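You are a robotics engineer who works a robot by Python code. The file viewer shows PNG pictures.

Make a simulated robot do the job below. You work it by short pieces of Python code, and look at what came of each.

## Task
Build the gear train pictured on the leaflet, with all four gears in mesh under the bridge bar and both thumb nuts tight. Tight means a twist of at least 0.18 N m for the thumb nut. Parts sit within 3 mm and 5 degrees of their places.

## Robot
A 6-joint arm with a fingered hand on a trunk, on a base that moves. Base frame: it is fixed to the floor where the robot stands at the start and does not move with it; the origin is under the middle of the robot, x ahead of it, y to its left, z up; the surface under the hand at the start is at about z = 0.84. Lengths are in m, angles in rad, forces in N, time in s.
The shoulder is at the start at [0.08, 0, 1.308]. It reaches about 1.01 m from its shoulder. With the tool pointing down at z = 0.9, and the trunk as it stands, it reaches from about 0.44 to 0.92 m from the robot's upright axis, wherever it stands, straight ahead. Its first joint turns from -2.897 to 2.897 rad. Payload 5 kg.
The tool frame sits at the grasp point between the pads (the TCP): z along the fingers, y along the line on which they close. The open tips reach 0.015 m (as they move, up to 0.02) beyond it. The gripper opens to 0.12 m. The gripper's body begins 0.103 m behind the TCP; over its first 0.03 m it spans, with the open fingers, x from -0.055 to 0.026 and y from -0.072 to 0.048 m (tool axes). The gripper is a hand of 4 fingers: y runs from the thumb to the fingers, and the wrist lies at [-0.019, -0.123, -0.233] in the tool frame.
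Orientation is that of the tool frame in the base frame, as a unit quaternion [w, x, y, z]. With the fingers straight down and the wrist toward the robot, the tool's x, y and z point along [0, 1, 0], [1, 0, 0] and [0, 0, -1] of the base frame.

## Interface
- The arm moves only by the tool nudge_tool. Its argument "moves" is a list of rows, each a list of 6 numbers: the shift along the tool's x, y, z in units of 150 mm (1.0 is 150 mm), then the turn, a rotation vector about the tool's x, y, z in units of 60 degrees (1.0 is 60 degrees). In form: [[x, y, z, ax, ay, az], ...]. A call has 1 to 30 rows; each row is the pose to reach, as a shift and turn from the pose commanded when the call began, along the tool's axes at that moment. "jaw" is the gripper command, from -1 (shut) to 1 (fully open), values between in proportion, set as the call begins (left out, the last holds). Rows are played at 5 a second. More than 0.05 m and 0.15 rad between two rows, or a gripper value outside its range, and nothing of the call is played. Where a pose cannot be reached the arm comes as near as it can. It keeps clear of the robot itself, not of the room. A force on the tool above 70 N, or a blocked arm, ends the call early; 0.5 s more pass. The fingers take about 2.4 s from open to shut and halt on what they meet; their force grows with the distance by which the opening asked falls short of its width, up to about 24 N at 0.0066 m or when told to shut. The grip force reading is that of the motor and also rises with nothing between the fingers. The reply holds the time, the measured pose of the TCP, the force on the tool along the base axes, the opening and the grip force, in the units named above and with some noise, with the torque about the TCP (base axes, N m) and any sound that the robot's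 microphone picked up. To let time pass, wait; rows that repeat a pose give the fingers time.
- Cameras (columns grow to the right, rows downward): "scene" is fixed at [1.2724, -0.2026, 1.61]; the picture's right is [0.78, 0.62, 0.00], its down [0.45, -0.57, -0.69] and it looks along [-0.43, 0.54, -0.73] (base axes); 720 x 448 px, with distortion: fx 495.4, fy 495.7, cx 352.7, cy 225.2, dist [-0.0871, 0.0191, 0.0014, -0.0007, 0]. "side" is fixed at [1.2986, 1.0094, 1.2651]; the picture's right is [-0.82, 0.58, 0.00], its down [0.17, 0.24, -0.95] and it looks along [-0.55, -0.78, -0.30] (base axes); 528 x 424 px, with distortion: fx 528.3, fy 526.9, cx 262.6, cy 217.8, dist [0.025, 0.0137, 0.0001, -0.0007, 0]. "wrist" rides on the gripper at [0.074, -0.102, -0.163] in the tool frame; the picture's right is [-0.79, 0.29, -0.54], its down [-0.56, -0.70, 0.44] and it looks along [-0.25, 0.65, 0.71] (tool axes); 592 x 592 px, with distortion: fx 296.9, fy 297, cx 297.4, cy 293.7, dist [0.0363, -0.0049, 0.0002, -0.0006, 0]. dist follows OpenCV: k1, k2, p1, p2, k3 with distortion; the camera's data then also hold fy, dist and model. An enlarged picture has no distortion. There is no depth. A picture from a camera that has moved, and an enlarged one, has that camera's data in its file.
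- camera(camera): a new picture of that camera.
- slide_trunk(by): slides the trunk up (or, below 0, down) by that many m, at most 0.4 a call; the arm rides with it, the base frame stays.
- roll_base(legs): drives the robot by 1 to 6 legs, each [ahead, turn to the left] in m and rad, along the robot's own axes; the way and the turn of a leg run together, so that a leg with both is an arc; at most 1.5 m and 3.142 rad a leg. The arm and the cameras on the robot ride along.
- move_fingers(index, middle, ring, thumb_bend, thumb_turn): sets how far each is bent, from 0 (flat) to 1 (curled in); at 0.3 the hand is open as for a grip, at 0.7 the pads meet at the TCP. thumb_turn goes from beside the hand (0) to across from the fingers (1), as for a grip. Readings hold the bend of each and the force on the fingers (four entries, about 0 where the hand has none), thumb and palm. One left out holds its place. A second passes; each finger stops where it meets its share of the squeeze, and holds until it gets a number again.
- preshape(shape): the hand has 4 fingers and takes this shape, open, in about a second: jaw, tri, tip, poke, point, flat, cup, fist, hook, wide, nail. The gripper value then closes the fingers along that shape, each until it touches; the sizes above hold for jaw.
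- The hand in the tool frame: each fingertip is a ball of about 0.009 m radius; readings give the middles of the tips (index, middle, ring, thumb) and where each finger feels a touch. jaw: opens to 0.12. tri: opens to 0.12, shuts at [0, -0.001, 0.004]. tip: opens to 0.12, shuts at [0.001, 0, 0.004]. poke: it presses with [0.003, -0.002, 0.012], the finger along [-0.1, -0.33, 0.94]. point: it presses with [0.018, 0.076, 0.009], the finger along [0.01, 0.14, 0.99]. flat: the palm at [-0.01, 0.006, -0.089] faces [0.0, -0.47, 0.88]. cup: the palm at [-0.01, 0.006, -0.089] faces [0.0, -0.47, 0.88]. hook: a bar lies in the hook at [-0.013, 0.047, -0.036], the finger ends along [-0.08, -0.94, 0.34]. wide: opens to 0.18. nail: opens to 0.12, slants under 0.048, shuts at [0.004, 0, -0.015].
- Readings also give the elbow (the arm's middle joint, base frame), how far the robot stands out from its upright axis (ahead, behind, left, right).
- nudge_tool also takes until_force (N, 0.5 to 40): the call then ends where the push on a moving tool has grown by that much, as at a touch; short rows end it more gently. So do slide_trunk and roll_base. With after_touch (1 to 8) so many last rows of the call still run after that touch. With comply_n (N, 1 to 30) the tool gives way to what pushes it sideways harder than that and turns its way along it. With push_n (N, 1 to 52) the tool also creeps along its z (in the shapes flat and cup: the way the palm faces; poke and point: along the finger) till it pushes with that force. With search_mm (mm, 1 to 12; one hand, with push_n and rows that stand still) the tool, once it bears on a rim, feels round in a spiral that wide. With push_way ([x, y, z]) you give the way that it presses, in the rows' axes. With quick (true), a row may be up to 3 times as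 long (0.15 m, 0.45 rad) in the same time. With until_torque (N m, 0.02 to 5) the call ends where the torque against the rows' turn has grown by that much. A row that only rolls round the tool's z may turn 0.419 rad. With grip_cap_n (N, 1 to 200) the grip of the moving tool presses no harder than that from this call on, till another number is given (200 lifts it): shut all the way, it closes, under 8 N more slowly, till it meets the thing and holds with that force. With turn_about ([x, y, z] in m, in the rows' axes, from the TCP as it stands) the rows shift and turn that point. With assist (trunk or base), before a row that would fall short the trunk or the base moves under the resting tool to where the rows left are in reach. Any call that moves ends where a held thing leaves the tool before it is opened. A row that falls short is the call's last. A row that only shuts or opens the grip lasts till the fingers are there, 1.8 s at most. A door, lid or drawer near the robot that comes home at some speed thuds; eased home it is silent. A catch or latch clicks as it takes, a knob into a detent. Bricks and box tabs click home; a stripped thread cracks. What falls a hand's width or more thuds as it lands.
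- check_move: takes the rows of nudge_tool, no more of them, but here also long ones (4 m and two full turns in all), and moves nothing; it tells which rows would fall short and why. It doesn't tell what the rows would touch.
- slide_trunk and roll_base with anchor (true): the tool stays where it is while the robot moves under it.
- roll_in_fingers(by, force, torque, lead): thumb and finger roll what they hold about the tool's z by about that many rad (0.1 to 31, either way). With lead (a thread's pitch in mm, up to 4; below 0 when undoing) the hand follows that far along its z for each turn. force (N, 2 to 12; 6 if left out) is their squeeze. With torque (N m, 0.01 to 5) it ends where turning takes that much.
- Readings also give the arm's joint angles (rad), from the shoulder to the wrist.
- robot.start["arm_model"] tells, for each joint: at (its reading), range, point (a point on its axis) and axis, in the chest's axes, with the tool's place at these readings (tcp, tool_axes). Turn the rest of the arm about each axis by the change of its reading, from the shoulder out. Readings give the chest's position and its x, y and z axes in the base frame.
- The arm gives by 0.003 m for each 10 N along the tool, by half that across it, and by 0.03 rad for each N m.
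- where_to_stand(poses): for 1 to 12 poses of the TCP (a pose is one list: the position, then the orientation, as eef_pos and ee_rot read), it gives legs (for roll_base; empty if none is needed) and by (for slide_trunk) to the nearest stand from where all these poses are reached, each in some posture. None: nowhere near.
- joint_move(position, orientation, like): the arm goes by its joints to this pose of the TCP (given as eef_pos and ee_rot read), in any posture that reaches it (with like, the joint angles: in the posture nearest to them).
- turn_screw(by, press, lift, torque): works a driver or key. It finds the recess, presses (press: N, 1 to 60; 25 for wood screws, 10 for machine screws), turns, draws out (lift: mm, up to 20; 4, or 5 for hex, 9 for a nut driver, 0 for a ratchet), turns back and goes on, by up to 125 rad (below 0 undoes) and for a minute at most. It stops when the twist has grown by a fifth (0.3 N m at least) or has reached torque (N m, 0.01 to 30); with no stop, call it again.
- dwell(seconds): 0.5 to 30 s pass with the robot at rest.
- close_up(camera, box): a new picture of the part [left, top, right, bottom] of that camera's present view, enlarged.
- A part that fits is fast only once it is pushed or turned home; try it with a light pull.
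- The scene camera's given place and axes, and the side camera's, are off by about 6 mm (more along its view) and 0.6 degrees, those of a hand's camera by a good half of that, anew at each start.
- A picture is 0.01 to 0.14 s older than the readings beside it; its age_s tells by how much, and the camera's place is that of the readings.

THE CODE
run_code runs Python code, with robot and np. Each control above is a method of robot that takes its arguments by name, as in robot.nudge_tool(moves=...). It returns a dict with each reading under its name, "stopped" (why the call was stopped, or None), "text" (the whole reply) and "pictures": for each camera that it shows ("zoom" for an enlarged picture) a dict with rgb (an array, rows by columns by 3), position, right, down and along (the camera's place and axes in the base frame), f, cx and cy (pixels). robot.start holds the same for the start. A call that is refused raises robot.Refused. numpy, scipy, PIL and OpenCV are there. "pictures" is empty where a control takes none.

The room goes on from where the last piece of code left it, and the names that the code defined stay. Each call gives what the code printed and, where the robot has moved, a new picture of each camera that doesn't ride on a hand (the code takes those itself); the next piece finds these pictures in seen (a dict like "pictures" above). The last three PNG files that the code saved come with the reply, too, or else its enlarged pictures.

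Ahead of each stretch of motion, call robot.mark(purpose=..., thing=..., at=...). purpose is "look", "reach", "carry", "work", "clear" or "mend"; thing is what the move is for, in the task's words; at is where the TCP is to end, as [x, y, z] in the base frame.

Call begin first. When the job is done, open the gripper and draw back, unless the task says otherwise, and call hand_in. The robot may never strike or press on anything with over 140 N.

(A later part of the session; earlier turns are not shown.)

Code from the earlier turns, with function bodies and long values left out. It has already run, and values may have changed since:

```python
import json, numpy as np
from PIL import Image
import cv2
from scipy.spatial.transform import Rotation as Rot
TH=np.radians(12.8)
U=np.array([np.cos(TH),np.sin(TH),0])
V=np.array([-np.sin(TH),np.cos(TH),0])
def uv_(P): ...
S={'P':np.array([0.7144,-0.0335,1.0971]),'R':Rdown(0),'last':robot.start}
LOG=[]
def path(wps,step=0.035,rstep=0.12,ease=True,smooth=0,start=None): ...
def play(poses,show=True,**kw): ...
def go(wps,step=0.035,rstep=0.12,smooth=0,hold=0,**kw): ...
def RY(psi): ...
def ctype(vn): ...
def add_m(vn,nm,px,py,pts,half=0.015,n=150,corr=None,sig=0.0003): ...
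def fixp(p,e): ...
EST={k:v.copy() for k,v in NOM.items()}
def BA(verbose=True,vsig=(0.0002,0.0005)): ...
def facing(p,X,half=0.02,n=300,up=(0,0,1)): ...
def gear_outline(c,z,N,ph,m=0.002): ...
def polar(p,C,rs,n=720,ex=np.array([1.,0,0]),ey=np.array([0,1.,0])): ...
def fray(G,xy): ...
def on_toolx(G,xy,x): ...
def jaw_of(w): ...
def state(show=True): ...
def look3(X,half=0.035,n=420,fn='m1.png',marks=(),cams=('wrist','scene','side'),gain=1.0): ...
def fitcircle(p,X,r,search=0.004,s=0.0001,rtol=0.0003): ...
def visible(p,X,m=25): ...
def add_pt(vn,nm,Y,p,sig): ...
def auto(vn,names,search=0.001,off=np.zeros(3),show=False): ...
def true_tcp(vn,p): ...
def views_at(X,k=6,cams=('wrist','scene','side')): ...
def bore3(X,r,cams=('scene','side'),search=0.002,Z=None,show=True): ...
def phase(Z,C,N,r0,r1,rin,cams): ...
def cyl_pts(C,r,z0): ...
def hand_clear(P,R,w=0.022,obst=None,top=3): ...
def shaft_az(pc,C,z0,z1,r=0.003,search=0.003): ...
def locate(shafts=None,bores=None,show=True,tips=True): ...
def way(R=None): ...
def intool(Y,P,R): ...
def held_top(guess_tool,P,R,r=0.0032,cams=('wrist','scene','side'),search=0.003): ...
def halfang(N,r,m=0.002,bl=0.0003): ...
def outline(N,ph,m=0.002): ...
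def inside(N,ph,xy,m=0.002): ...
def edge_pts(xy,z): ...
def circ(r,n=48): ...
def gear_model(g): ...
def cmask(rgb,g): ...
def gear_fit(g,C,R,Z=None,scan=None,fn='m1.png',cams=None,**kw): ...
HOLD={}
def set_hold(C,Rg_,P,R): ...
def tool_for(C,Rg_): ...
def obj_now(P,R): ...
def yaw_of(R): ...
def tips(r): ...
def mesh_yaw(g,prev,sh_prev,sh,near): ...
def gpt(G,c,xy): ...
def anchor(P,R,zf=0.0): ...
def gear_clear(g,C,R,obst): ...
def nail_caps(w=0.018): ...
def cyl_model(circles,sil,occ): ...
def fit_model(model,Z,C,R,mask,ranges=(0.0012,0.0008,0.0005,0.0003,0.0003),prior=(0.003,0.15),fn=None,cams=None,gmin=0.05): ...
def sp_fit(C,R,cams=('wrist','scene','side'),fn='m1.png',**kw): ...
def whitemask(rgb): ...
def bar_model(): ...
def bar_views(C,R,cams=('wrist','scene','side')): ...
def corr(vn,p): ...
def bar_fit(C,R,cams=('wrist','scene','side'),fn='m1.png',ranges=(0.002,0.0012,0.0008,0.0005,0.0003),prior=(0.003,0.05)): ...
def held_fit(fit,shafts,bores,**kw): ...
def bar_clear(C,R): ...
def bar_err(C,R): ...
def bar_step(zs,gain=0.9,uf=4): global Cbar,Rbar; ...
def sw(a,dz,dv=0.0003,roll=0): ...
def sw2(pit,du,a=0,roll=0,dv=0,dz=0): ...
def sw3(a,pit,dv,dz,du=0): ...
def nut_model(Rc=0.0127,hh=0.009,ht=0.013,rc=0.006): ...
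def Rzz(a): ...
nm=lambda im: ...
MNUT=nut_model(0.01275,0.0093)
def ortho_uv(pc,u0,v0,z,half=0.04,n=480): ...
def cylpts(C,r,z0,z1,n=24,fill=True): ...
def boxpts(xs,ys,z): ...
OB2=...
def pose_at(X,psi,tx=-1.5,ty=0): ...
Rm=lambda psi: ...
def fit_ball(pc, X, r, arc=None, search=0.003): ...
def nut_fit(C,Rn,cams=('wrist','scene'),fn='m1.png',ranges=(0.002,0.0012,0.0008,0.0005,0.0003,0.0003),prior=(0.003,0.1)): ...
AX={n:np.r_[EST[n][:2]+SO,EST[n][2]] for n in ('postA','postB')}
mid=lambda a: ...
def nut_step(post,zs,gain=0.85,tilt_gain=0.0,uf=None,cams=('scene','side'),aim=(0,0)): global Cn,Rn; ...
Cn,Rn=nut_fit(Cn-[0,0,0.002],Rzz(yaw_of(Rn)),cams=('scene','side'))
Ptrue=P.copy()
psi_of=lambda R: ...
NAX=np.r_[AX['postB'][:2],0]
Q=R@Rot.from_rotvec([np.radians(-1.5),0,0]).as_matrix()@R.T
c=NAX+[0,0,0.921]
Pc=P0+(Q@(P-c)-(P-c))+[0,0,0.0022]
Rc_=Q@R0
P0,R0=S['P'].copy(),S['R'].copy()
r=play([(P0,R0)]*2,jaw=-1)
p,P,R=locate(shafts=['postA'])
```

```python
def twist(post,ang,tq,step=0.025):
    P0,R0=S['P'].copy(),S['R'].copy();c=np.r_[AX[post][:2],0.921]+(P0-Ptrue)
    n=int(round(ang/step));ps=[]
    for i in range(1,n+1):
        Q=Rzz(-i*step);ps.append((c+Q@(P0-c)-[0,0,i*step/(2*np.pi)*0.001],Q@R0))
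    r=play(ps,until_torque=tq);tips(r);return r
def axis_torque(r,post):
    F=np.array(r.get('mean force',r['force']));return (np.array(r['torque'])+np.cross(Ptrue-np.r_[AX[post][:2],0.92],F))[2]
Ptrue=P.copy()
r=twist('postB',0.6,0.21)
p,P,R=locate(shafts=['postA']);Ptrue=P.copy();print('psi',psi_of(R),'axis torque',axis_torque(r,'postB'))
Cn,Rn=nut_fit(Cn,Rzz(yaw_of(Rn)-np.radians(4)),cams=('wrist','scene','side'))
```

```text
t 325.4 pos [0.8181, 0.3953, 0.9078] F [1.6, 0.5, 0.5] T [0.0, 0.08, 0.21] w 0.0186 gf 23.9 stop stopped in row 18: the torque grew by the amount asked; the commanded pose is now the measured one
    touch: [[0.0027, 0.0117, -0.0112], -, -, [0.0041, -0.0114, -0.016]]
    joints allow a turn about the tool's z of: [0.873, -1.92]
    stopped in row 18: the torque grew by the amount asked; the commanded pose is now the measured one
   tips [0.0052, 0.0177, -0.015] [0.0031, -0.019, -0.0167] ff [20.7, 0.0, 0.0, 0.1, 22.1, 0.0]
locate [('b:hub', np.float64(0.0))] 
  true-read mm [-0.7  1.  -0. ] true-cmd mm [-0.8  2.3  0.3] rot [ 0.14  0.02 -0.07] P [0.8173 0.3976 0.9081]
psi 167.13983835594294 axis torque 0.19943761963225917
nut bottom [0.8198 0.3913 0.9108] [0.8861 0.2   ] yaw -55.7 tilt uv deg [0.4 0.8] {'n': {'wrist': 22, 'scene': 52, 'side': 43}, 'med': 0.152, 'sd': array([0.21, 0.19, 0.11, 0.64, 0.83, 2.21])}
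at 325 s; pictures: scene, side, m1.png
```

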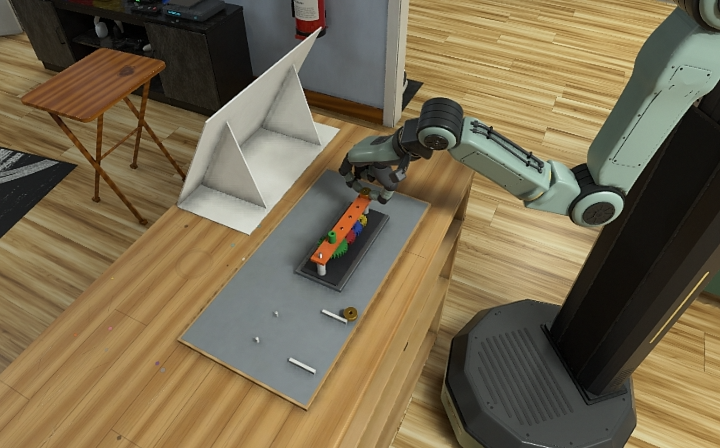

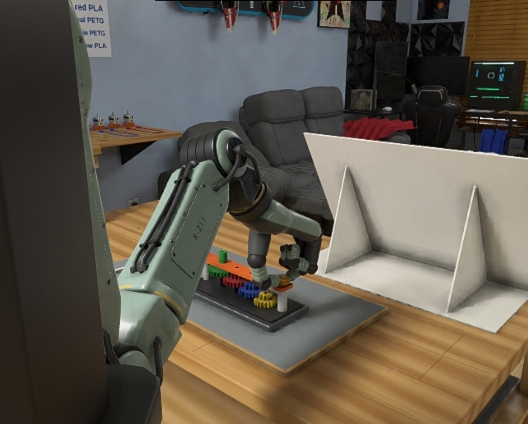

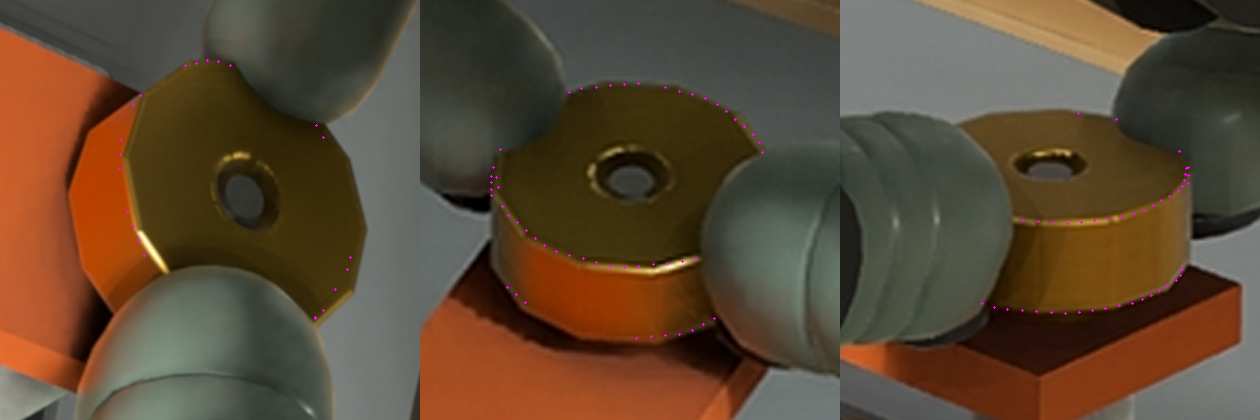

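```python
def mean_wrench(n=12):
    F=[];T=[]
    for i in range(n):
        rr=robot.camera(camera='side');
        if 'torque' not in rr: print(list(rr));return None
        F.append(rr['force']);T.append(rr['torque'])
    return np.mean(F,0),np.mean(T,0),np.std(T,0),rr['time']
print(mean_wrench())
```

```text
['stopped', 'text', 'taken', 'pictures']
None
at 325 s; pictures: none, as the robot has not moved
```

```python
r=twist('postB',0.26,0.08,step=0.02)
p,P,R=locate(shafts=['postA']);Ptrue=P.copy();print('psi',psi_of(R),'axis torque',axis_torque(r,'postB'))
G=look3(AX['postB']+[0,0,-0.006],half=0.025,fn='m2.png',gain=1.5,marks=[AX['postB']])
```

```text
t 330.6 pos [0.8201, 0.3952, 0.907] F [0.8, 0.7, -0.4] T [0.01, 0.08, 0.25] w 0.0186 gf 23.9 stop stopped in row 12: the torque grew by the amount asked; the commanded pose is now the measured one
    touch: [[0.0041, 0.012, -0.0116], -, -, [0.0047, -0.0128, -0.0156]]
    joints allow a turn about the tool's z of: [0.524, -2.094]
    stopped in row 12: the torque grew by the amount asked; the commanded pose is now the measured one
   tips [0.0052, 0.0177, -0.015] [0.0046, -0.0187, -0.0168] ff [21.1, 0.0, 0.1, 0.0, 22.2, 0.1]
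locate [] 
  true-read mm [ 0. -0.  0.] true-cmd mm [-0.5  1.1  0.7] rot [ 0.03 -0.03 -0.  ] P [0.8196 0.3963 0.9077]
psi 154.36186156483797 axis torque 0.24630206134728086
at 331 s; pictures: scene, side, m2.png
```

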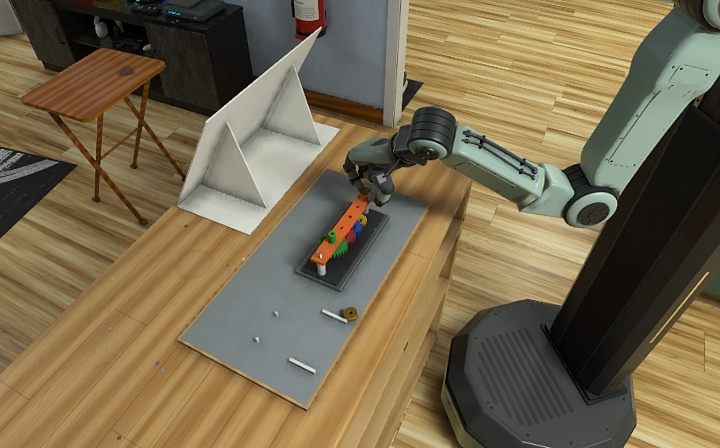

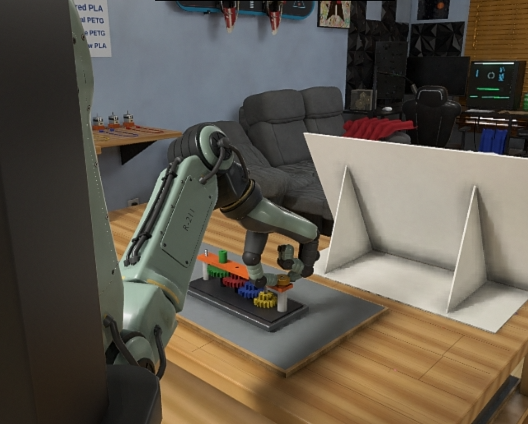

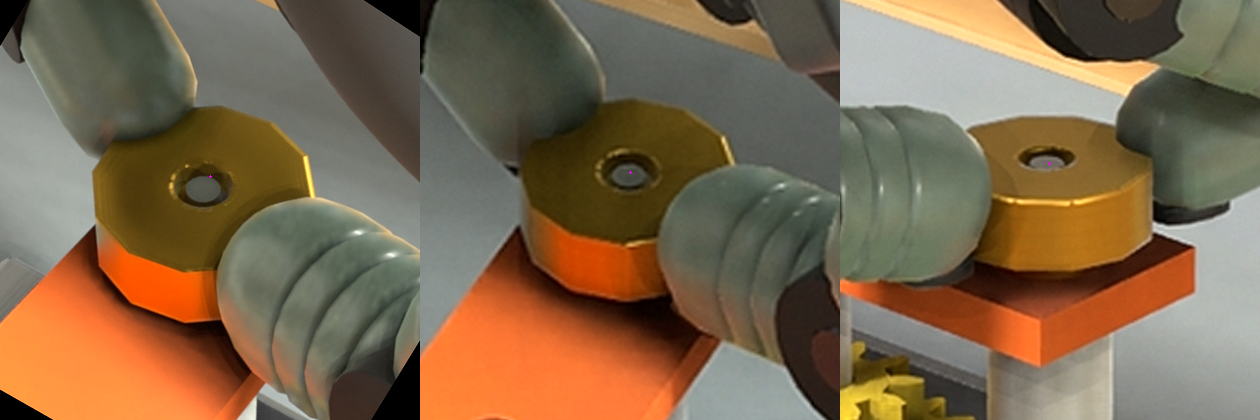

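```python
for l in LOG[-16:]: print(l['time'],l['grip_width'],l['bend'],l['fingertips'][1],l['fingertips'][2])
OB2['nutB']=cylpts(AX['postB'],0.0128,0.9145,0.924)
P0,R0=S['P'].copy(),S['R'].copy()
Pg,Rg=pose_at(np.r_[EST['nut1'][:2],0.8492],172)
Ph=Pg+[0,0,0.021]
wps=[(P0+U*0.02-V*0.025+[0,0,0.04],Rm(160)),(Pg+V*0.05+[0,0,0.085],Rm(170)),(Pg+V*0.003+[0,0,0.045],Rg),(Ph,Rg)]
ps=path(wps,0.035,0.12,smooth=0.8,start=(P0+[0,0,0.02],R0))
for P_,R_ in ps: print(uv_(P_),P_[2].round(4),hand_clear(P_,R_,0.035,OB2,top=1))
print(hand_clear(Pg,Rg,0.035,OB2))
```

```text
205.3 0.035 [0.7, 0.93, 0.95, 0.48, 1.0] [-0.0107, -0.0043, -0.0561] [-0.0323, -0.0081, -0.0643]
206.7 0.0356 [0.7, 0.93, 0.95, 0.48, 1.0] [-0.0107, -0.0043, -0.0561] [-0.0323, -0.0081, -0.0643]
208.7 0.019 [0.73, 1.0, 1.0, 0.48, 1.0] [-0.0114, -0.0043, -0.0673] [-0.0326, -0.0067, -0.0765]
212.1 0.0177 [0.73, 1.0, 1.0, 0.48, 1.0] [-0.0106, -0.0028, -0.0692] [-0.0332, -0.0053, -0.0785]
212.9 0.0177 [0.73, 1.0, 1.0, 0.48, 1.0] [-0.0106, -0.0028, -0.0692] [-0.0332, -0.0053, -0.0785]
214.6 0.0177 [0.73, 1.0, 1.0, 0.48, 1.0] [-0.0106, -0.0028, -0.0692] [-0.0332, -0.0053, -0.0785]
216.0 0.0176 [0.73, 1.0, 1.0, 0.48, 1.0] [-0.0106, -0.0028, -0.0692] [-0.0332, -0.0053, -0.0785]
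217.7 0.0177 [0.73, 1.0, 1.0, 0.48, 1.0] [-0.0106, -0.0028, -0.0692] [-0.0332, -0.0053, -0.0785]
242.0 0.0238 [0.72, 0.95, 0.98, 0.48, 1.0] [-0.0121, -0.0025, -0.0594] [-0.033, -0.0067, -0.0699]
303.1 0.0229 [0.72, 1.0, 1.0, 0.48, 1.0] [-0.0116, -0.0028, -0.0689] [-0.0334, -0.0065, -0.0782]
314.8 0.0287 [0.71, 0.93, 0.95, 0.48, 1.0] [-0.0123, -0.0044, -0.0568] [-0.0339, -0.008, -0.0659]
316.5 0.0199 [0.72, 1.0, 1.0, 0.48, 1.0] [-0.0109, -0.0038, -0.0682] [-0.0331, -0.0067, -0.0756]
318.4 0.0283 [0.71, 0.93, 0.95, 0.48, 1.0] [-0.0105, -0.0032, -0.0559] [-0.0335, -0.0086, -0.0661]
319.9 0.0189 [0.73, 0.99, 1.0, 0.48, 1.0] [-0.0107, -0.0044, -0.0663] [-0.0328, -0.0074, -0.0753]
325.4 0.0186 [0.73, 1.0, 1.0, 0.48, 1.0] [-0.0111, -0.0038, -0.0699] [-0.0335, -0.0047, -0.0776]
330.6 0.0186 [0.73, 1.0, 1.0, 0.48, 1.0] [-0.0111, -0.0038, -0.0699] [-0.0335, -0.0047, -0.0776]
[0.8974 0.191 ] 0.9371 [(np.float64(18.6), 'nutB', 'idx1')]
[0.9125 0.1633] 0.944 [(np.float64(30.5), 'nutB', 'idx1')]
[0.9248 0.1314] 0.9414 [(np.float64(35.7), 'bar', 'idx1')]
[0.9368 0.0991] 0.9376 [(np.float64(34.6), 'bar', 'idx1')]
[0.9488 0.0668] 0.9338 [(np.float64(19.1), 'hub', 'idx2')]
[0.9606 0.0346] 0.9297 [(np.float64(28.3), 'hub', 'idx2')]
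[0.9677 0.0046] 0.9184 [(np.float64(30.6), 'bar', 'idx2')]
[ 0.9688 -0.0211] 0.8969 [(np.float64(28.5), 'bar', 'idx2')]
[ 0.9688 -0.0358] 0.8755 [(np.float64(27.9), 'stick', 'idx1')]
[ 0.9688 -0.0373] 0.8634 [(np.float64(16.7), 'stick', 'idx1')]
[(np.float64(4.8), 'stick', 'idx1'), (np.float64(6.1), 'stick', 'idx2'), (np.float64(12.2), 'frame', 'mid3')]
at 331 s; pictures: none, as the robot has not moved
```

```python
robot.mark(purpose='clear',thing='thumb nut',at=[float(x) for x in P0+[0,0,0.02]])
r=play([(P0,R0),(P0+[0,0,0.001],R0),(P0+[0,0,0.008],R0),(P0+[0,0,0.02],R0)],jaw=jaw_of(0.035));tips(r)
robot.mark(purpose='reach',thing='thumb nut',at=[float(x) for x in Pg])
r=go(wps,step=0.032,rstep=0.12,smooth=0.8);tips(r)
p,P,R=locate(shafts=['postA'],bores=['nut1','hub'])
print('nut in tool',intool(EST['nut1'],P,R))
CB,RB=nut_fit(Cn,Rzz(yaw_of(Rn)),cams=('scene','side'),fn='m2.png')
Image.fromarray(p['rgb']).save('m3.png')
G=look3(EST['nut1']+[0,0,0.008],half=0.045,fn='m1.png',gain=1.2)
```

```text
t 332.8 pos [0.8173, 0.3963, 0.9287] F [-0.2, 0.0, 0.4] T [0.0, 0.01, 0.01] w 0.0357 gf 0.0 stop None
    joints allow a turn about the tool's z of: [0.524, -2.094]
   tips [0.0023, 0.0259, -0.0152] [0.0035, -0.0258, -0.0162] ff [0.0, 0.0, 0.0, 0.0, 0.0, 0.0]
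t 335.6 pos [0.9529, 0.1801, 0.8613] F [-0.3, 0.4, -0.2] T [0.04, 0.03, 0.03] w 0.035 gf 0.2 stop None
    joints allow a turn about the tool's z of: [0.698, -2.793]
   tips [0.0023, 0.0259, -0.0152] [0.0035, -0.0258, -0.0162] ff [0.1, 0.1, 0.1, 0.0, 0.1, 0.1]
locate [('b:nut1', np.float64(0.0))] 
  true-read mm [-0.2 -0.   0.2] true-cmd mm [-1.8  2.9 -0.8] rot [ 0.25 -0.11 -0.22] P [0.9512 0.1812 0.8626]
nut in tool [ 0.0068 -0.0032  0.0005]
nut bottom [0.8195 0.3912 0.9104] [0.8858 0.2   ] yaw -53.4 tilt uv deg [ 1.7 -0.6] {'n': {'scene': 75, 'side': 69}, 'med': 0.151, 'sd': array([0.13, 0.18, 0.1 , 0.62, 0.5 , 1.84])}
at 336 s; pictures: scene, side, m2.png, m3.png, m1.png
```

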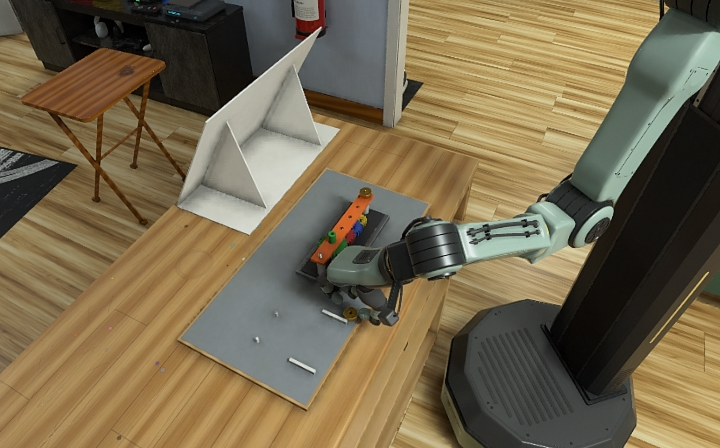

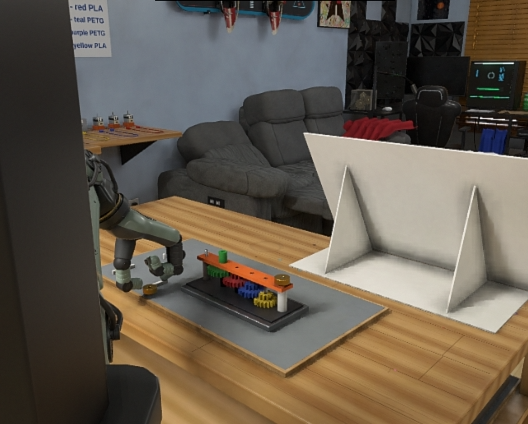

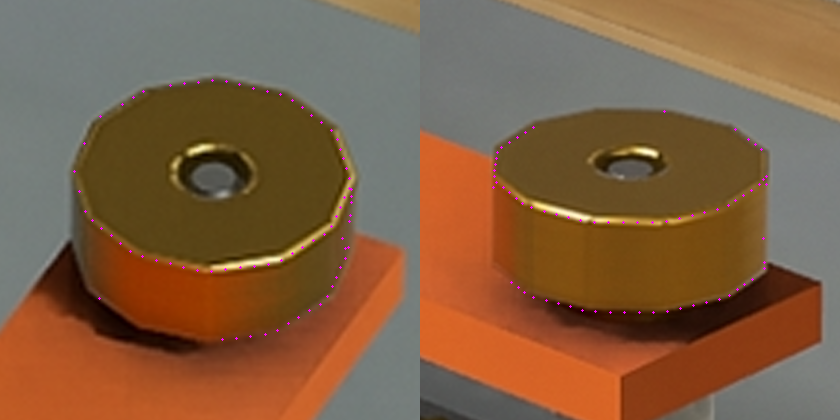

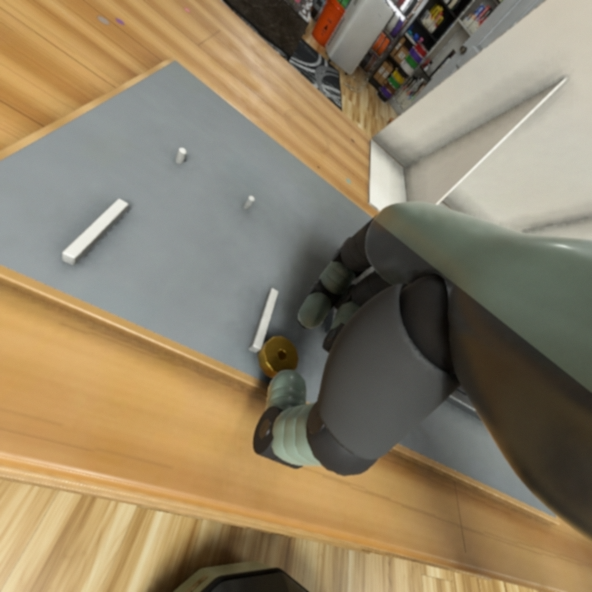

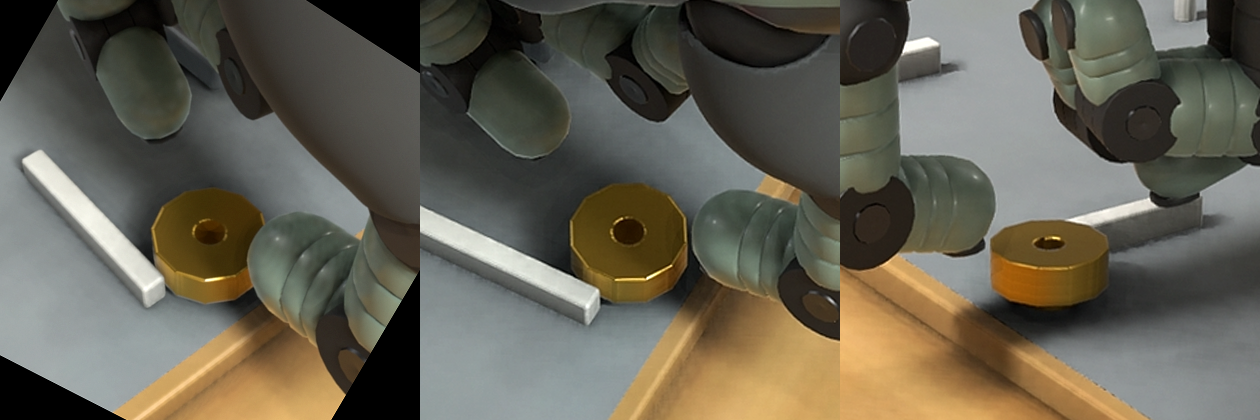

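```python
BI=np.array([0.0037,0.0248,-0.0149]);BT=np.array([0.004,-0.029,-0.0171])
def hand_by_balls(P,R,spec,fn='m1.png'):
    Xs={'i':P+R@BI,'t':P+R@BT};Zf=views_at((Xs['i']+Xs['t'])/2,cams=('scene','side'));ims=[];A=[];b=[]
    for c,k,arc in spec:
        pc=corr(c,Zf[c]);Y,rr,im=fit_ball(pc,Xs[k],0.0087 if k=='i' else 0.01,arc);ims.append(im)
        d=Y-pc['position'];d/=np.linalg.norm(d);M=np.eye(3)-np.outer(d,d);A.append(M);b.append(M@(Y-Xs[k]));print(' ',c,k,round(rr*1e3,1),(b[-1]*1e3).round(1))
    x=np.linalg.lstsq(np.vstack(A),np.concatenate(b),rcond=None)[0];Image.fromarray(np.hstack(ims)).save(fn)
    print('shift mm',(x*1e3).round(1));return P+x
P2=hand_by_balls(P,R,[('scene','t',(90,250)),('side','t',(-40,90)),('scene','i',(-130,30))])
print(intool(EST['nut1'],P2,R),P2-S['P'])
Cq,Rq=nut_fit(EST['nut1']-[0,0,0.013],Rzz(TH),cams=('scene','side'),fn='m2.png')
```

```text
scene t 9.8 [-0.4 -0.2  0. ]
  side t 10.0 [-0.4  0.7 -1.2]
  scene i 8.5 [-0.3 -0.5 -0.1]
shift mm [-0.8  0.3 -1.3]
[ 0.0071 -0.0039 -0.0009] [-0.0026  0.0032 -0.0021]
nut bottom [0.9548 0.1741 0.8491] [ 0.9696 -0.0417] yaw 0.9 tilt uv deg [0.2 1.6] {'n': {'scene': 76, 'side': 75}, 'med': 0.141, 'sd': array([0.14, 0.17, 0.1 , 0.59, 0.61, 1.71])}
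at 336 s; pictures: m1.png, m2.png
```

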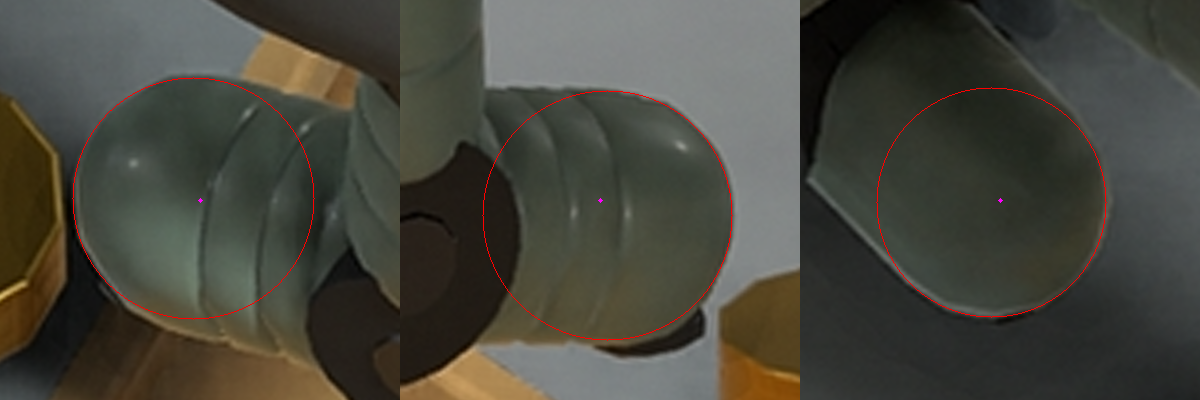

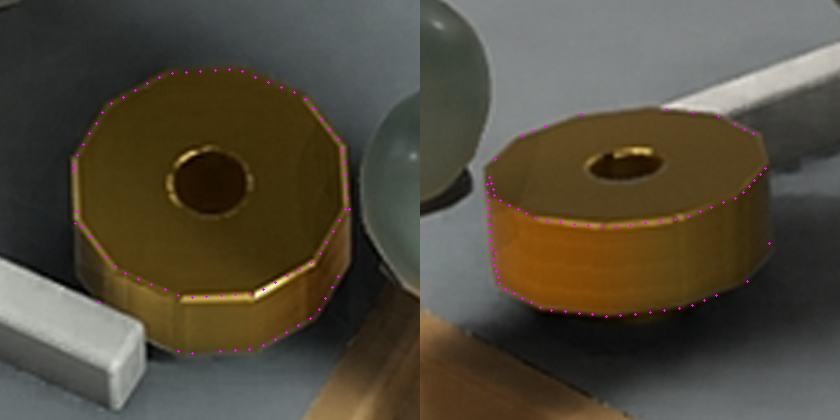

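```python
anchor(P2,R,0.8)
N1=np.r_[(EST['nut1'][:2]+Cq[:2])/2+[0,0.0001],0.8492]
Pg,Rg=pose_at(N1,173,tx=-1.5)
d=Pg-S['P'];print(d)
ps=[(Pg+np.r_[-0.35*d[:2],0.0165],Rg),(Pg+[0,0,0.012],Rg),(Pg+[0,0,0.007],Rg),(Pg+[0,0,0.0035],Rg),(Pg+[0,0,0.0013],Rg)]
r=play(ps,until_force=3);tips(r)
p,P,R=locate(shafts=[],bores=['nut1'])
P2=hand_by_balls(P,R,[('scene','t',(-100,-30)),('side','t',(20,100)),('scene','i',(-130,30))],fn='m2.png')
print('nut in tool',intool(EST['nut1'],P,R),intool(EST['nut1'],P2,R))
G=look3(EST['nut1']+[0,0,-0.004],half=0.035,fn='m1.png',gain=1.3)
```

```text
[ 0.0025 -0.0034 -0.0193]
t 336.9 pos [0.9539, 0.1752, 0.8469] F [0.4, -0.2, 0.3] T [0.04, -0.02, -0.02] w 0.035 gf 0.1 stop None
    joints allow a turn about the tool's z of: [0.873, -2.793]
   tips [0.0023, 0.0259, -0.0152] [0.0035, -0.0258, -0.0162] ff [0.0, 0.0, 0.1, 0.0, 0.0, 0.1]
locate [('b:nut1', np.float64(0.0))] 
  true-read mm [ 0.  -0.6 -0.2] true-cmd mm [-0.5 -2.2  3.5] rot [-0.51 -0.04 -0.29] P [0.9524 0.1758 0.8473]
  scene t 10.1 [ 1.9  0.2 -0.6]
  side t 10.2 [-0.3  0.7 -1.1]
  scene i 8.8 [-0.6 -0.4  0.1]
shift mm [ 0.   0.5 -1.3]
nut in tool [ 0.0015 -0.002  -0.0148] [ 0.002  -0.0019 -0.0161]
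at 337 s; pictures: scene, side, m2.png, m1.png
```

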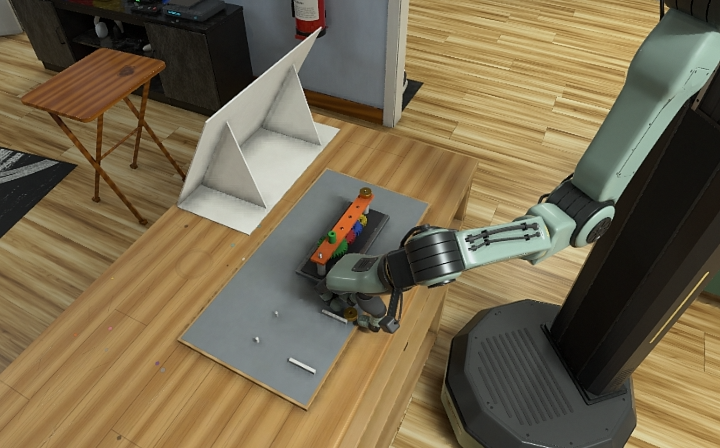

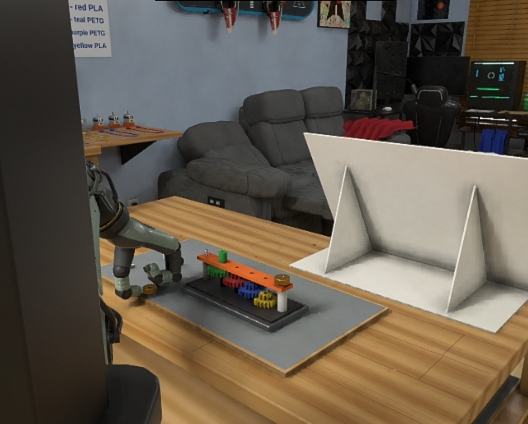

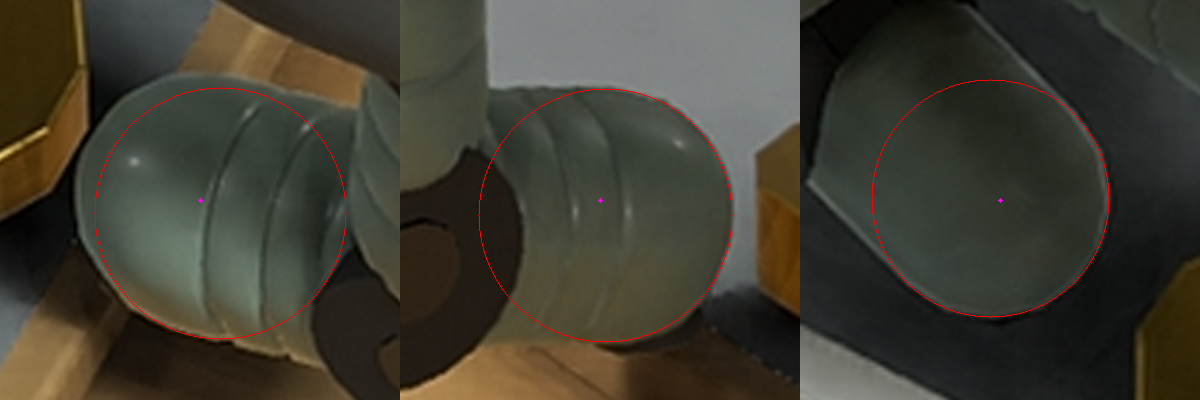

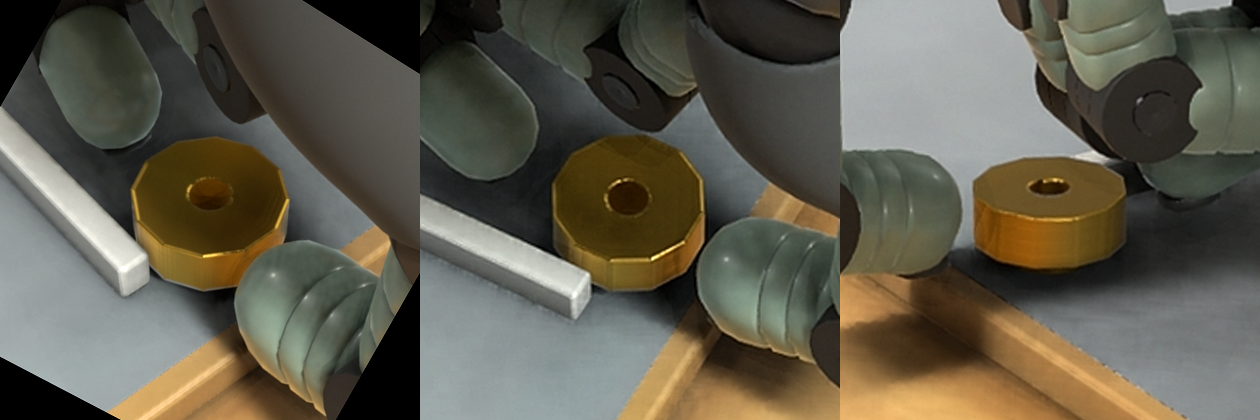

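```python
P2=P+[-0.0007,0.0003,-0.0013];L=intool(EST['nut1'],P2,R);print(L)
dl=R@np.r_[(L[:2]-[0.0038,-0.0014])*0.8,0];dl[2]=0
P0,R0=S['P'].copy(),S['R'].copy()
r=play([(P0+dl+[0,0,-0.0008],R0),(P0+dl+[0,0,-0.0018],R0),(P0+dl+[0,0,-0.0026],R0)],until_force=2);tips(r)
p,P,R=locate(shafts=[],bores=['nut1'])
P2=hand_by_balls(P,R,[('scene','t',(150,260)),('side','t',(0,100)),('scene','i',(-130,30))],fn='m2.png')
print('nut in tool',intool(EST['nut1'],P,R),intool(EST['nut1'],P2,R))
G=look3(EST['nut1']+[0,0,-0.004],half=0.035,fn='m1.png',gain=1.3)
```

```text
[ 0.0018 -0.0026 -0.0161]
t 337.9 pos [0.955, 0.1769, 0.8426] F [-0.1, -0.5, -0.3] T [-0.02, 0.01, -0.02] w 0.035 gf 0.0 stop None
    joints allow a turn about the tool's z of: [0.873, -2.793]
   tips [0.0023, 0.0259, -0.0152] [0.0035, -0.0258, -0.0162] ff [0.0, 0.1, 0.1, 0.0, 0.0, 0.1]
locate [('b:nut1', np.float64(0.0))] 
  true-read mm [-0.6 -0.1  0.4] true-cmd mm [ 0.  -2.2  3.6] rot [-0.48  0.05 -0.35] P [0.9537 0.1775 0.8448]
  scene t 10.0 [-0.4  0.1  0.2]
  side t 10.1 [-0.7  0.9 -1.4]
  scene i 8.8 [-0.7 -0.5  0.1]
shift mm [-1.1  0.6 -1.5]
nut in tool [ 0.003  -0.0004 -0.0173] [ 0.0037 -0.0014 -0.0187]
at 338 s; pictures: scene, side, m2.png, m1.png
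```

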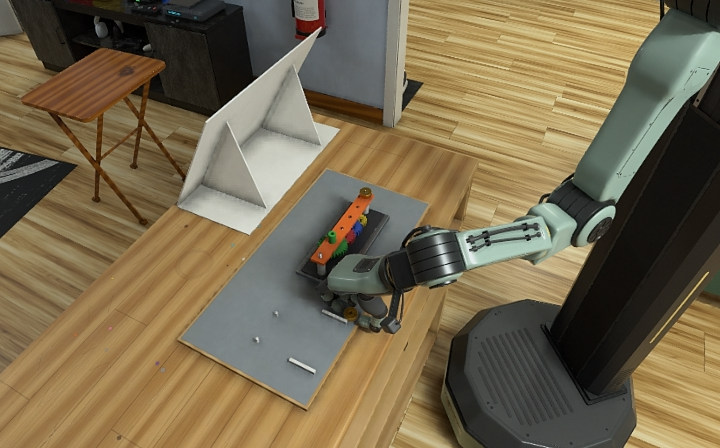

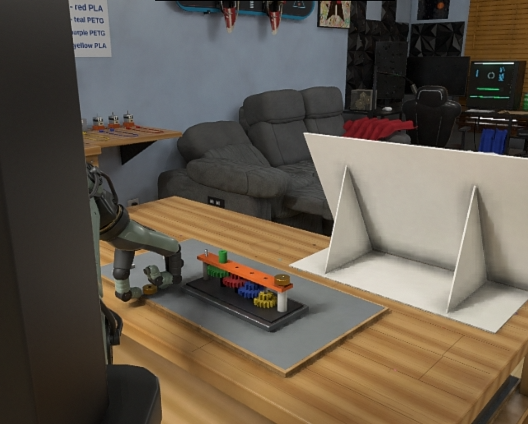

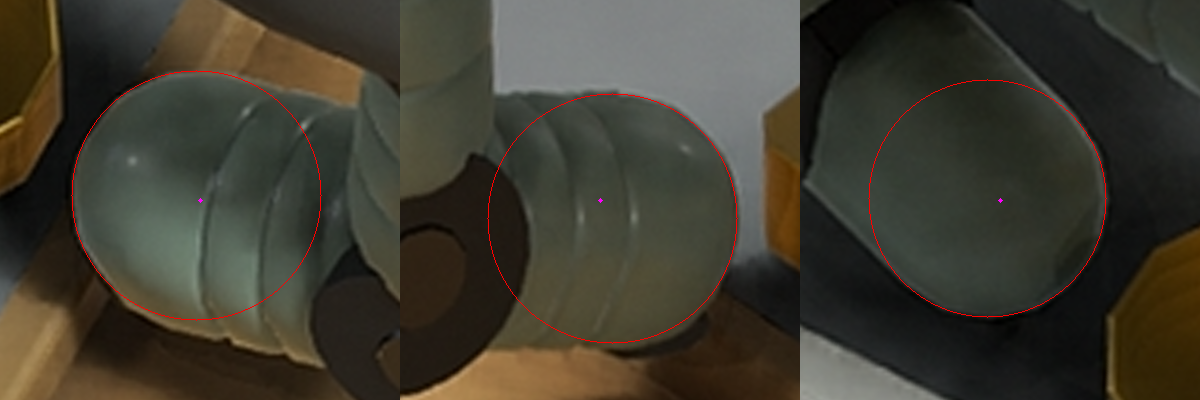

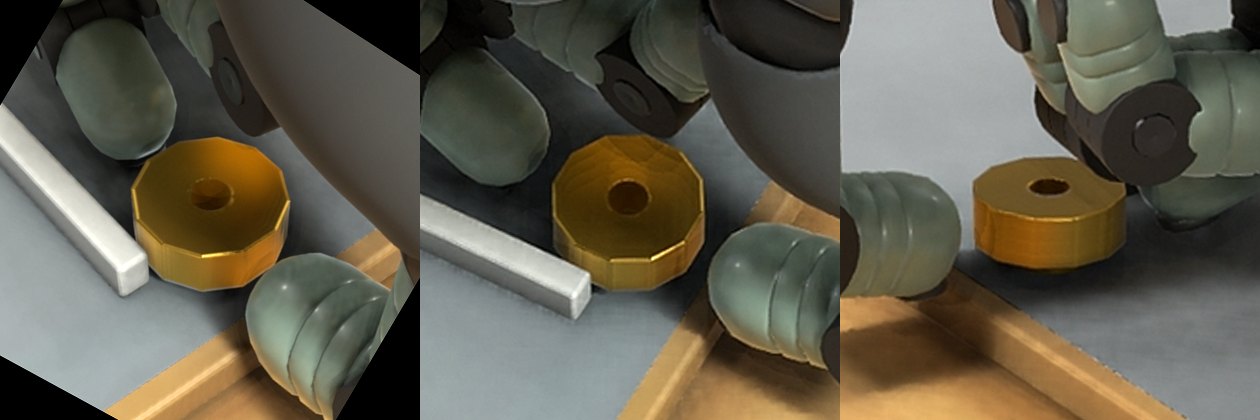

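```python
P0,R0=S['P'].copy(),S['R'].copy()
r=play([(P0,R0)]*3,jaw=-1,grip_cap_n=8);tips(r)
Cn,Rn=nut_fit(Cq,Rzz(TH),cams=('scene','side'))
p,P,R=locate(shafts=[],bores=[]);print(intool(Cn,P2,R))
```

```text
t 339.8 pos [0.9551, 0.1771, 0.8424] F [-1.0, 1.7, -0.2] T [-0.01, -0.02, -0.04] w 0.0196 gf 8.2 stop None
    mean force: [0.04, 0.37, -0.07]
    touch: [[0.0033, 0.0119, -0.0147], -, -, [0.0056, -0.0131, -0.016]]
    joints allow a turn about the tool's z of: [0.873, -2.793]
   tips [0.0044, 0.0178, -0.0147] [0.0032, -0.0207, -0.0173] ff [6.3, 0.0, 0.0, 0.0, 6.5, 0.0]
nut bottom [0.9563 0.1743 0.8499] [ 0.9712 -0.0419] yaw -2.5 tilt uv deg [0.8 1.3] {'n': {'scene': 64, 'side': 41}, 'med': 0.141, 'sd': array([0.23, 0.23, 0.13, 0.81, 0.78, 2.03])}
locate [] 
  true-read mm [ 0.  0. -0.] true-cmd mm [ 0.7 -1.9  3.2] rot [-0.48  0.04 -0.36] P [0.9544 0.1778 0.8443]
[ 0.0042 -0.0031 -0.0066]
at 340 s; pictures: scene, side, m1.png
```

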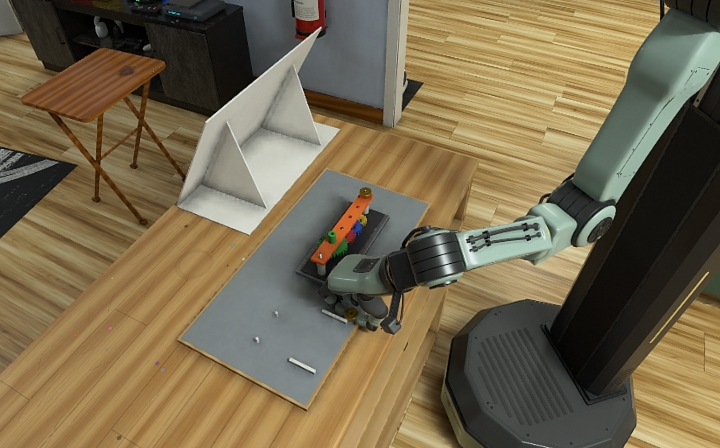

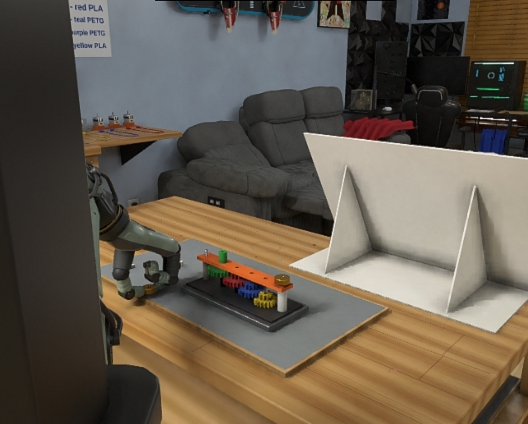

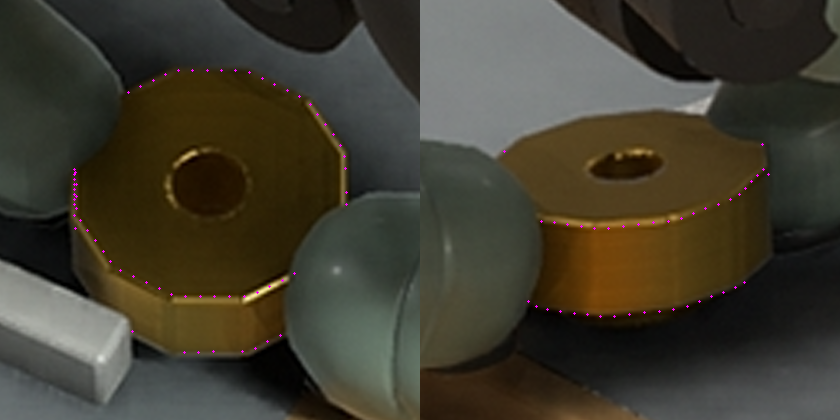

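```python
Pt=P2+[0.0007,0,0.0002];Rtrue=R
anchor(Pt,R,1.0)
Rn0=Rzz(TH+np.radians(-2.5))
set_hold(Cn,Rn0,Pt,R);HOLD['c']=np.array([0.0043,-0.0024,-0.0058]);print(HOLD['c'])
P0,R0=S['P'].copy(),S['R'].copy()
Rt=RY(194)@Rot.from_rotvec([np.radians(-0.3),0,0]).as_matrix()
Rh=Rt;Ph=AX['postA']+[0,0,0.0065]-Rh@HOLD['c']
mid=lambda a:Rzz(np.radians(a))@R0
ps=[(P0+[0,0,0.005],R0),(P0+[0,0,0.013],R0)]
ps+=path([(P0+[0,0,0.075],mid(4)),(P0*[0.6,0.6,0]+Ph*[0.4,0.4,0]+[0,0,0.946],mid(11)),(Ph+[0,0,0.014],mid(20)),(Ph,Rh)],0.02,0.12,smooth=0.8,start=ps[-1])
print([hand_clear(P_,R_,0.02,OB2,top=1)[0] for P_,R_ in ps][3:],len(ps))
robot.mark(purpose='carry',thing='thumb nut',at=[float(x) for x in Ph-[0,0,0.015]])
r=play(ps);tips(r)
p,P,R=locate(shafts=[],bores=[])
Cn,Rn=obj_now(P,R);print(Cn)
Cn,Rn=nut_fit(Cn,Rn,cams=('scene','side'),ranges=(0.003,0.002,0.0012,0.0008,0.0005,0.0003))
print('in tool',intool(Cn,P,R),'off uv mm',uv_(Cn-AX['postA'])*1000)
G=look3(AX['postA']+[0,0,0.008],half=0.03,fn='m2.png',gain=1.2,marks=[AX['postA']])
```

```text
[ 0.0043 -0.0024 -0.0058]
[(np.float64(37.6), 'stick', 'idx1'), (np.float64(48.0), 'bar', 'mid3'), (np.float64(50.4), 'bar', 'idx2'), (np.float64(47.5), 'bar', 'idx2'), (np.float64(44.4), 'postA', 'idx2'), (np.float64(37.4), 'postA', 'idx1'), (np.float64(26.8), 'postA', 'idx1'), (np.float64(22.1), 'postA', 'idx1'), (np.float64(17.4), 'postA', 'th1'), (np.float64(11.9), 'postA', 'th1')] 13
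t 342.9 pos [0.8518, 0.2101, 0.9244] F [0.3, -0.4, -0.1] T [0.04, -0.05, -0.01] w 0.0196 gf 8.3 stop None
    touch: [[0.0037, 0.0112, -0.0151], -, -, [0.005, -0.013, -0.0159]]
    joints allow a turn about the tool's z of: [1.047, -1.92]
   tips [0.0044, 0.0178, -0.0147] [0.0032, -0.0207, -0.0173] ff [6.4, 0.1, 0.0, 0.0, 6.2, 0.0]
locate [] 
  true-read mm [ 0. -0. -0.] true-cmd mm [-0.3 -1.   1.2] rot [ 0.24 -0.12 -0.02] P [0.8509 0.2114 0.9252]
[0.855  0.2086 0.9309]
nut bottom [0.8546 0.2082 0.9297] [0.8795 0.0137] yaw 17.5 tilt uv deg [-0.7  0.2] {'n': {'scene': 62, 'side': 36}, 'med': 0.165, 'sd': array([0.2 , 0.24, 0.14, 0.78, 0.86, 2.26])}
in tool [ 0.0045 -0.0018 -0.0045] off uv mm [-1.0489 -1.2117]
at 343 s; pictures: scene, side, m1.png, m2.png
```

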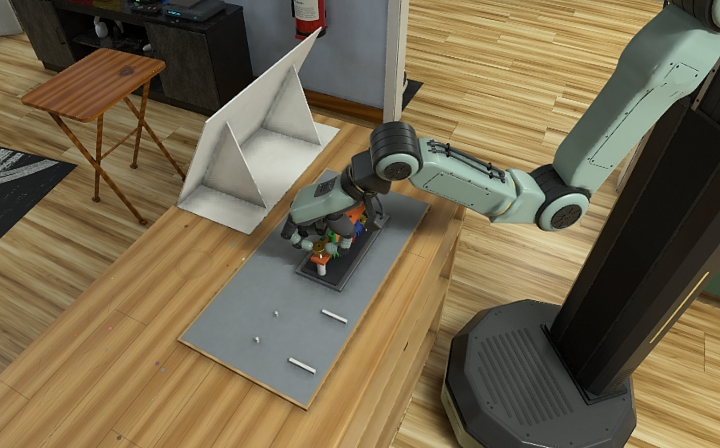

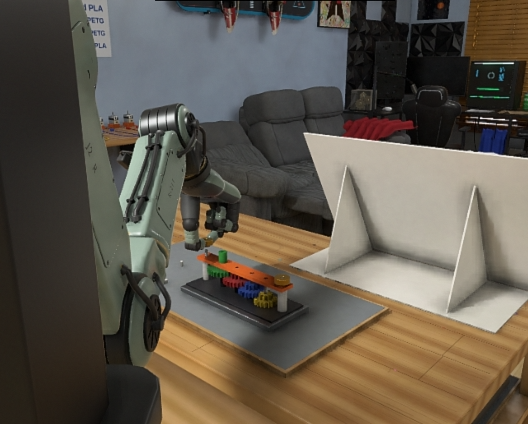

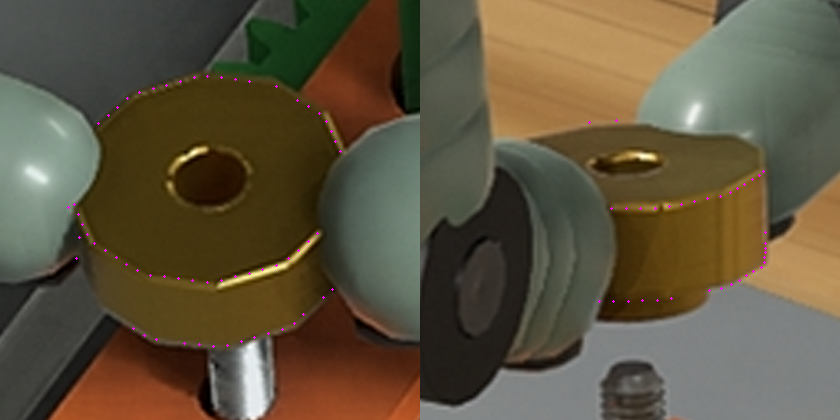

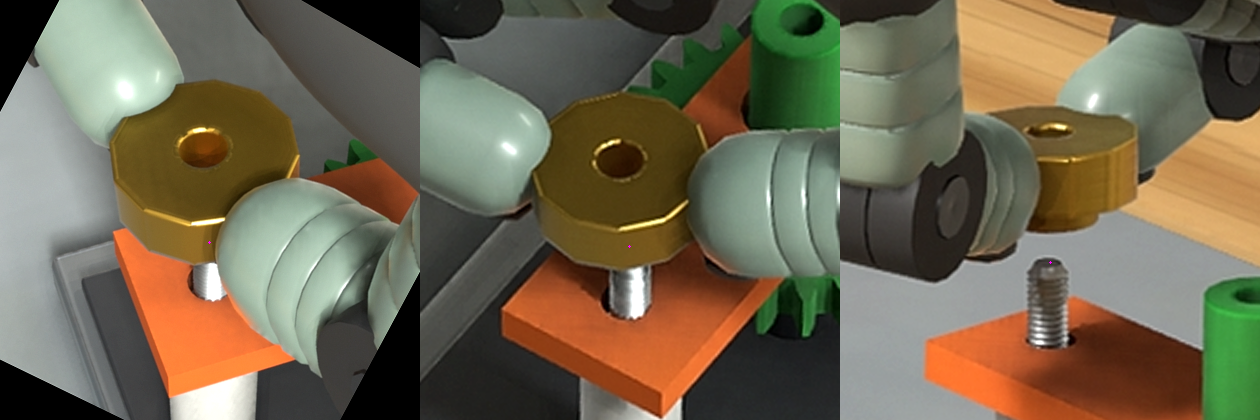

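```python
Zn=views_at(Cn+[0,0,0.008],cams=('wrist','scene','side'))
nm2=lambda im:(lambda h:(h[...,0]>=17)&(h[...,0]<=30)&(h[...,1]>165)&(h[...,2]>18))(cv2.cvtColor(im,cv2.COLOR_RGB2HSV).astype(int))
for t in ((0,0),(-2,-2),(-3,0),(0,-3),(2,0)):
    Q=Rot.from_rotvec(np.cross([0,0,1.],np.radians(t[0])*U+np.radians(t[1])*V)).as_matrix();Ri=Q@Rzz(yaw_of(Rn));Ci=Cn+Rn[:,2]*0.009-Ri[:,2]*0.009
    for cams in (['scene','side'],['wrist','scene','side']):
        C_,R_,info=fit_model(MNUT,Zn,Ci,Ri,nm2,gmin=0.03,ranges=(0.0008,0.0005,0.0003,0.0003),prior=(0.003,0.1),cams=cams,fn='m1.png')
        print(t,len(cams),(uv_(C_-AX['postA'])*1000).round(2),C_[2].round(4),np.degrees(uv_(R_[:,2])).round(1),info['med'],info['n'])
Y,_=bore3(Cn+Rn[:,2]*0.013,0.0032,Z=Zn);print('top off',uv_(Y-AX['postA'])*1000)
```

```text
(0, 0) 2 [-1.26 -1.29] 0.9298 [-0.3  0.1] 0.123 {'scene': 45, 'side': 30}
(0, 0) 3 [-1.16 -1.18] 0.9298 [-0.8 -0.1] 0.142 {'wrist': 13, 'scene': 47, 'side': 30}
(-2, -2) 2 [-1.01 -1.09] 0.9298 [-1.  -0.7] 0.134 {'scene': 51, 'side': 28}
(-2, -2) 3 [-0.9  -1.11] 0.9298 [-1.7 -0.6] 0.15 {'wrist': 13, 'scene': 50, 'side': 31}
(-3, 0) 2 [-0.92 -1.36] 0.9298 [-1.1  0.3] 0.147 {'scene': 48, 'side': 27}
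(-3, 0) 3 [-0.66 -1.38] 0.9298 [-2.1  0.5] 0.135 {'wrist': 17, 'scene': 48, 'side': 27}
(0, -3) 2 [-1.06 -1.16] 0.9298 [-0.8 -0.4] 0.132 {'scene': 47, 'side': 28}
(0, -3) 3 [-1.02 -1.1 ] 0.9298 [-1.3 -0.5] 0.134 {'wrist': 17, 'scene': 45, 'side': 30}
(2, 0) 2 [-1.02 -1.35] 0.9298 [1.1 0.5] 0.153 {'scene': 50, 'side': 26}
(2, 0) 3 [-1.56 -1.4 ] 0.9298 [1.7 0.7] 0.146 {'wrist': 11, 'scene': 46, 'side': 28}
  scene [ 0.42 -0.11] 3.27 0.56
  side [0.18 0.07] 3.08 0.4
  -> [0.8547 0.2082 0.9426] [0.8796 0.0137] [0.0001, 0.0001]
top off [-0.9714 -1.2163]
at 343 s; pictures: m1.png
```

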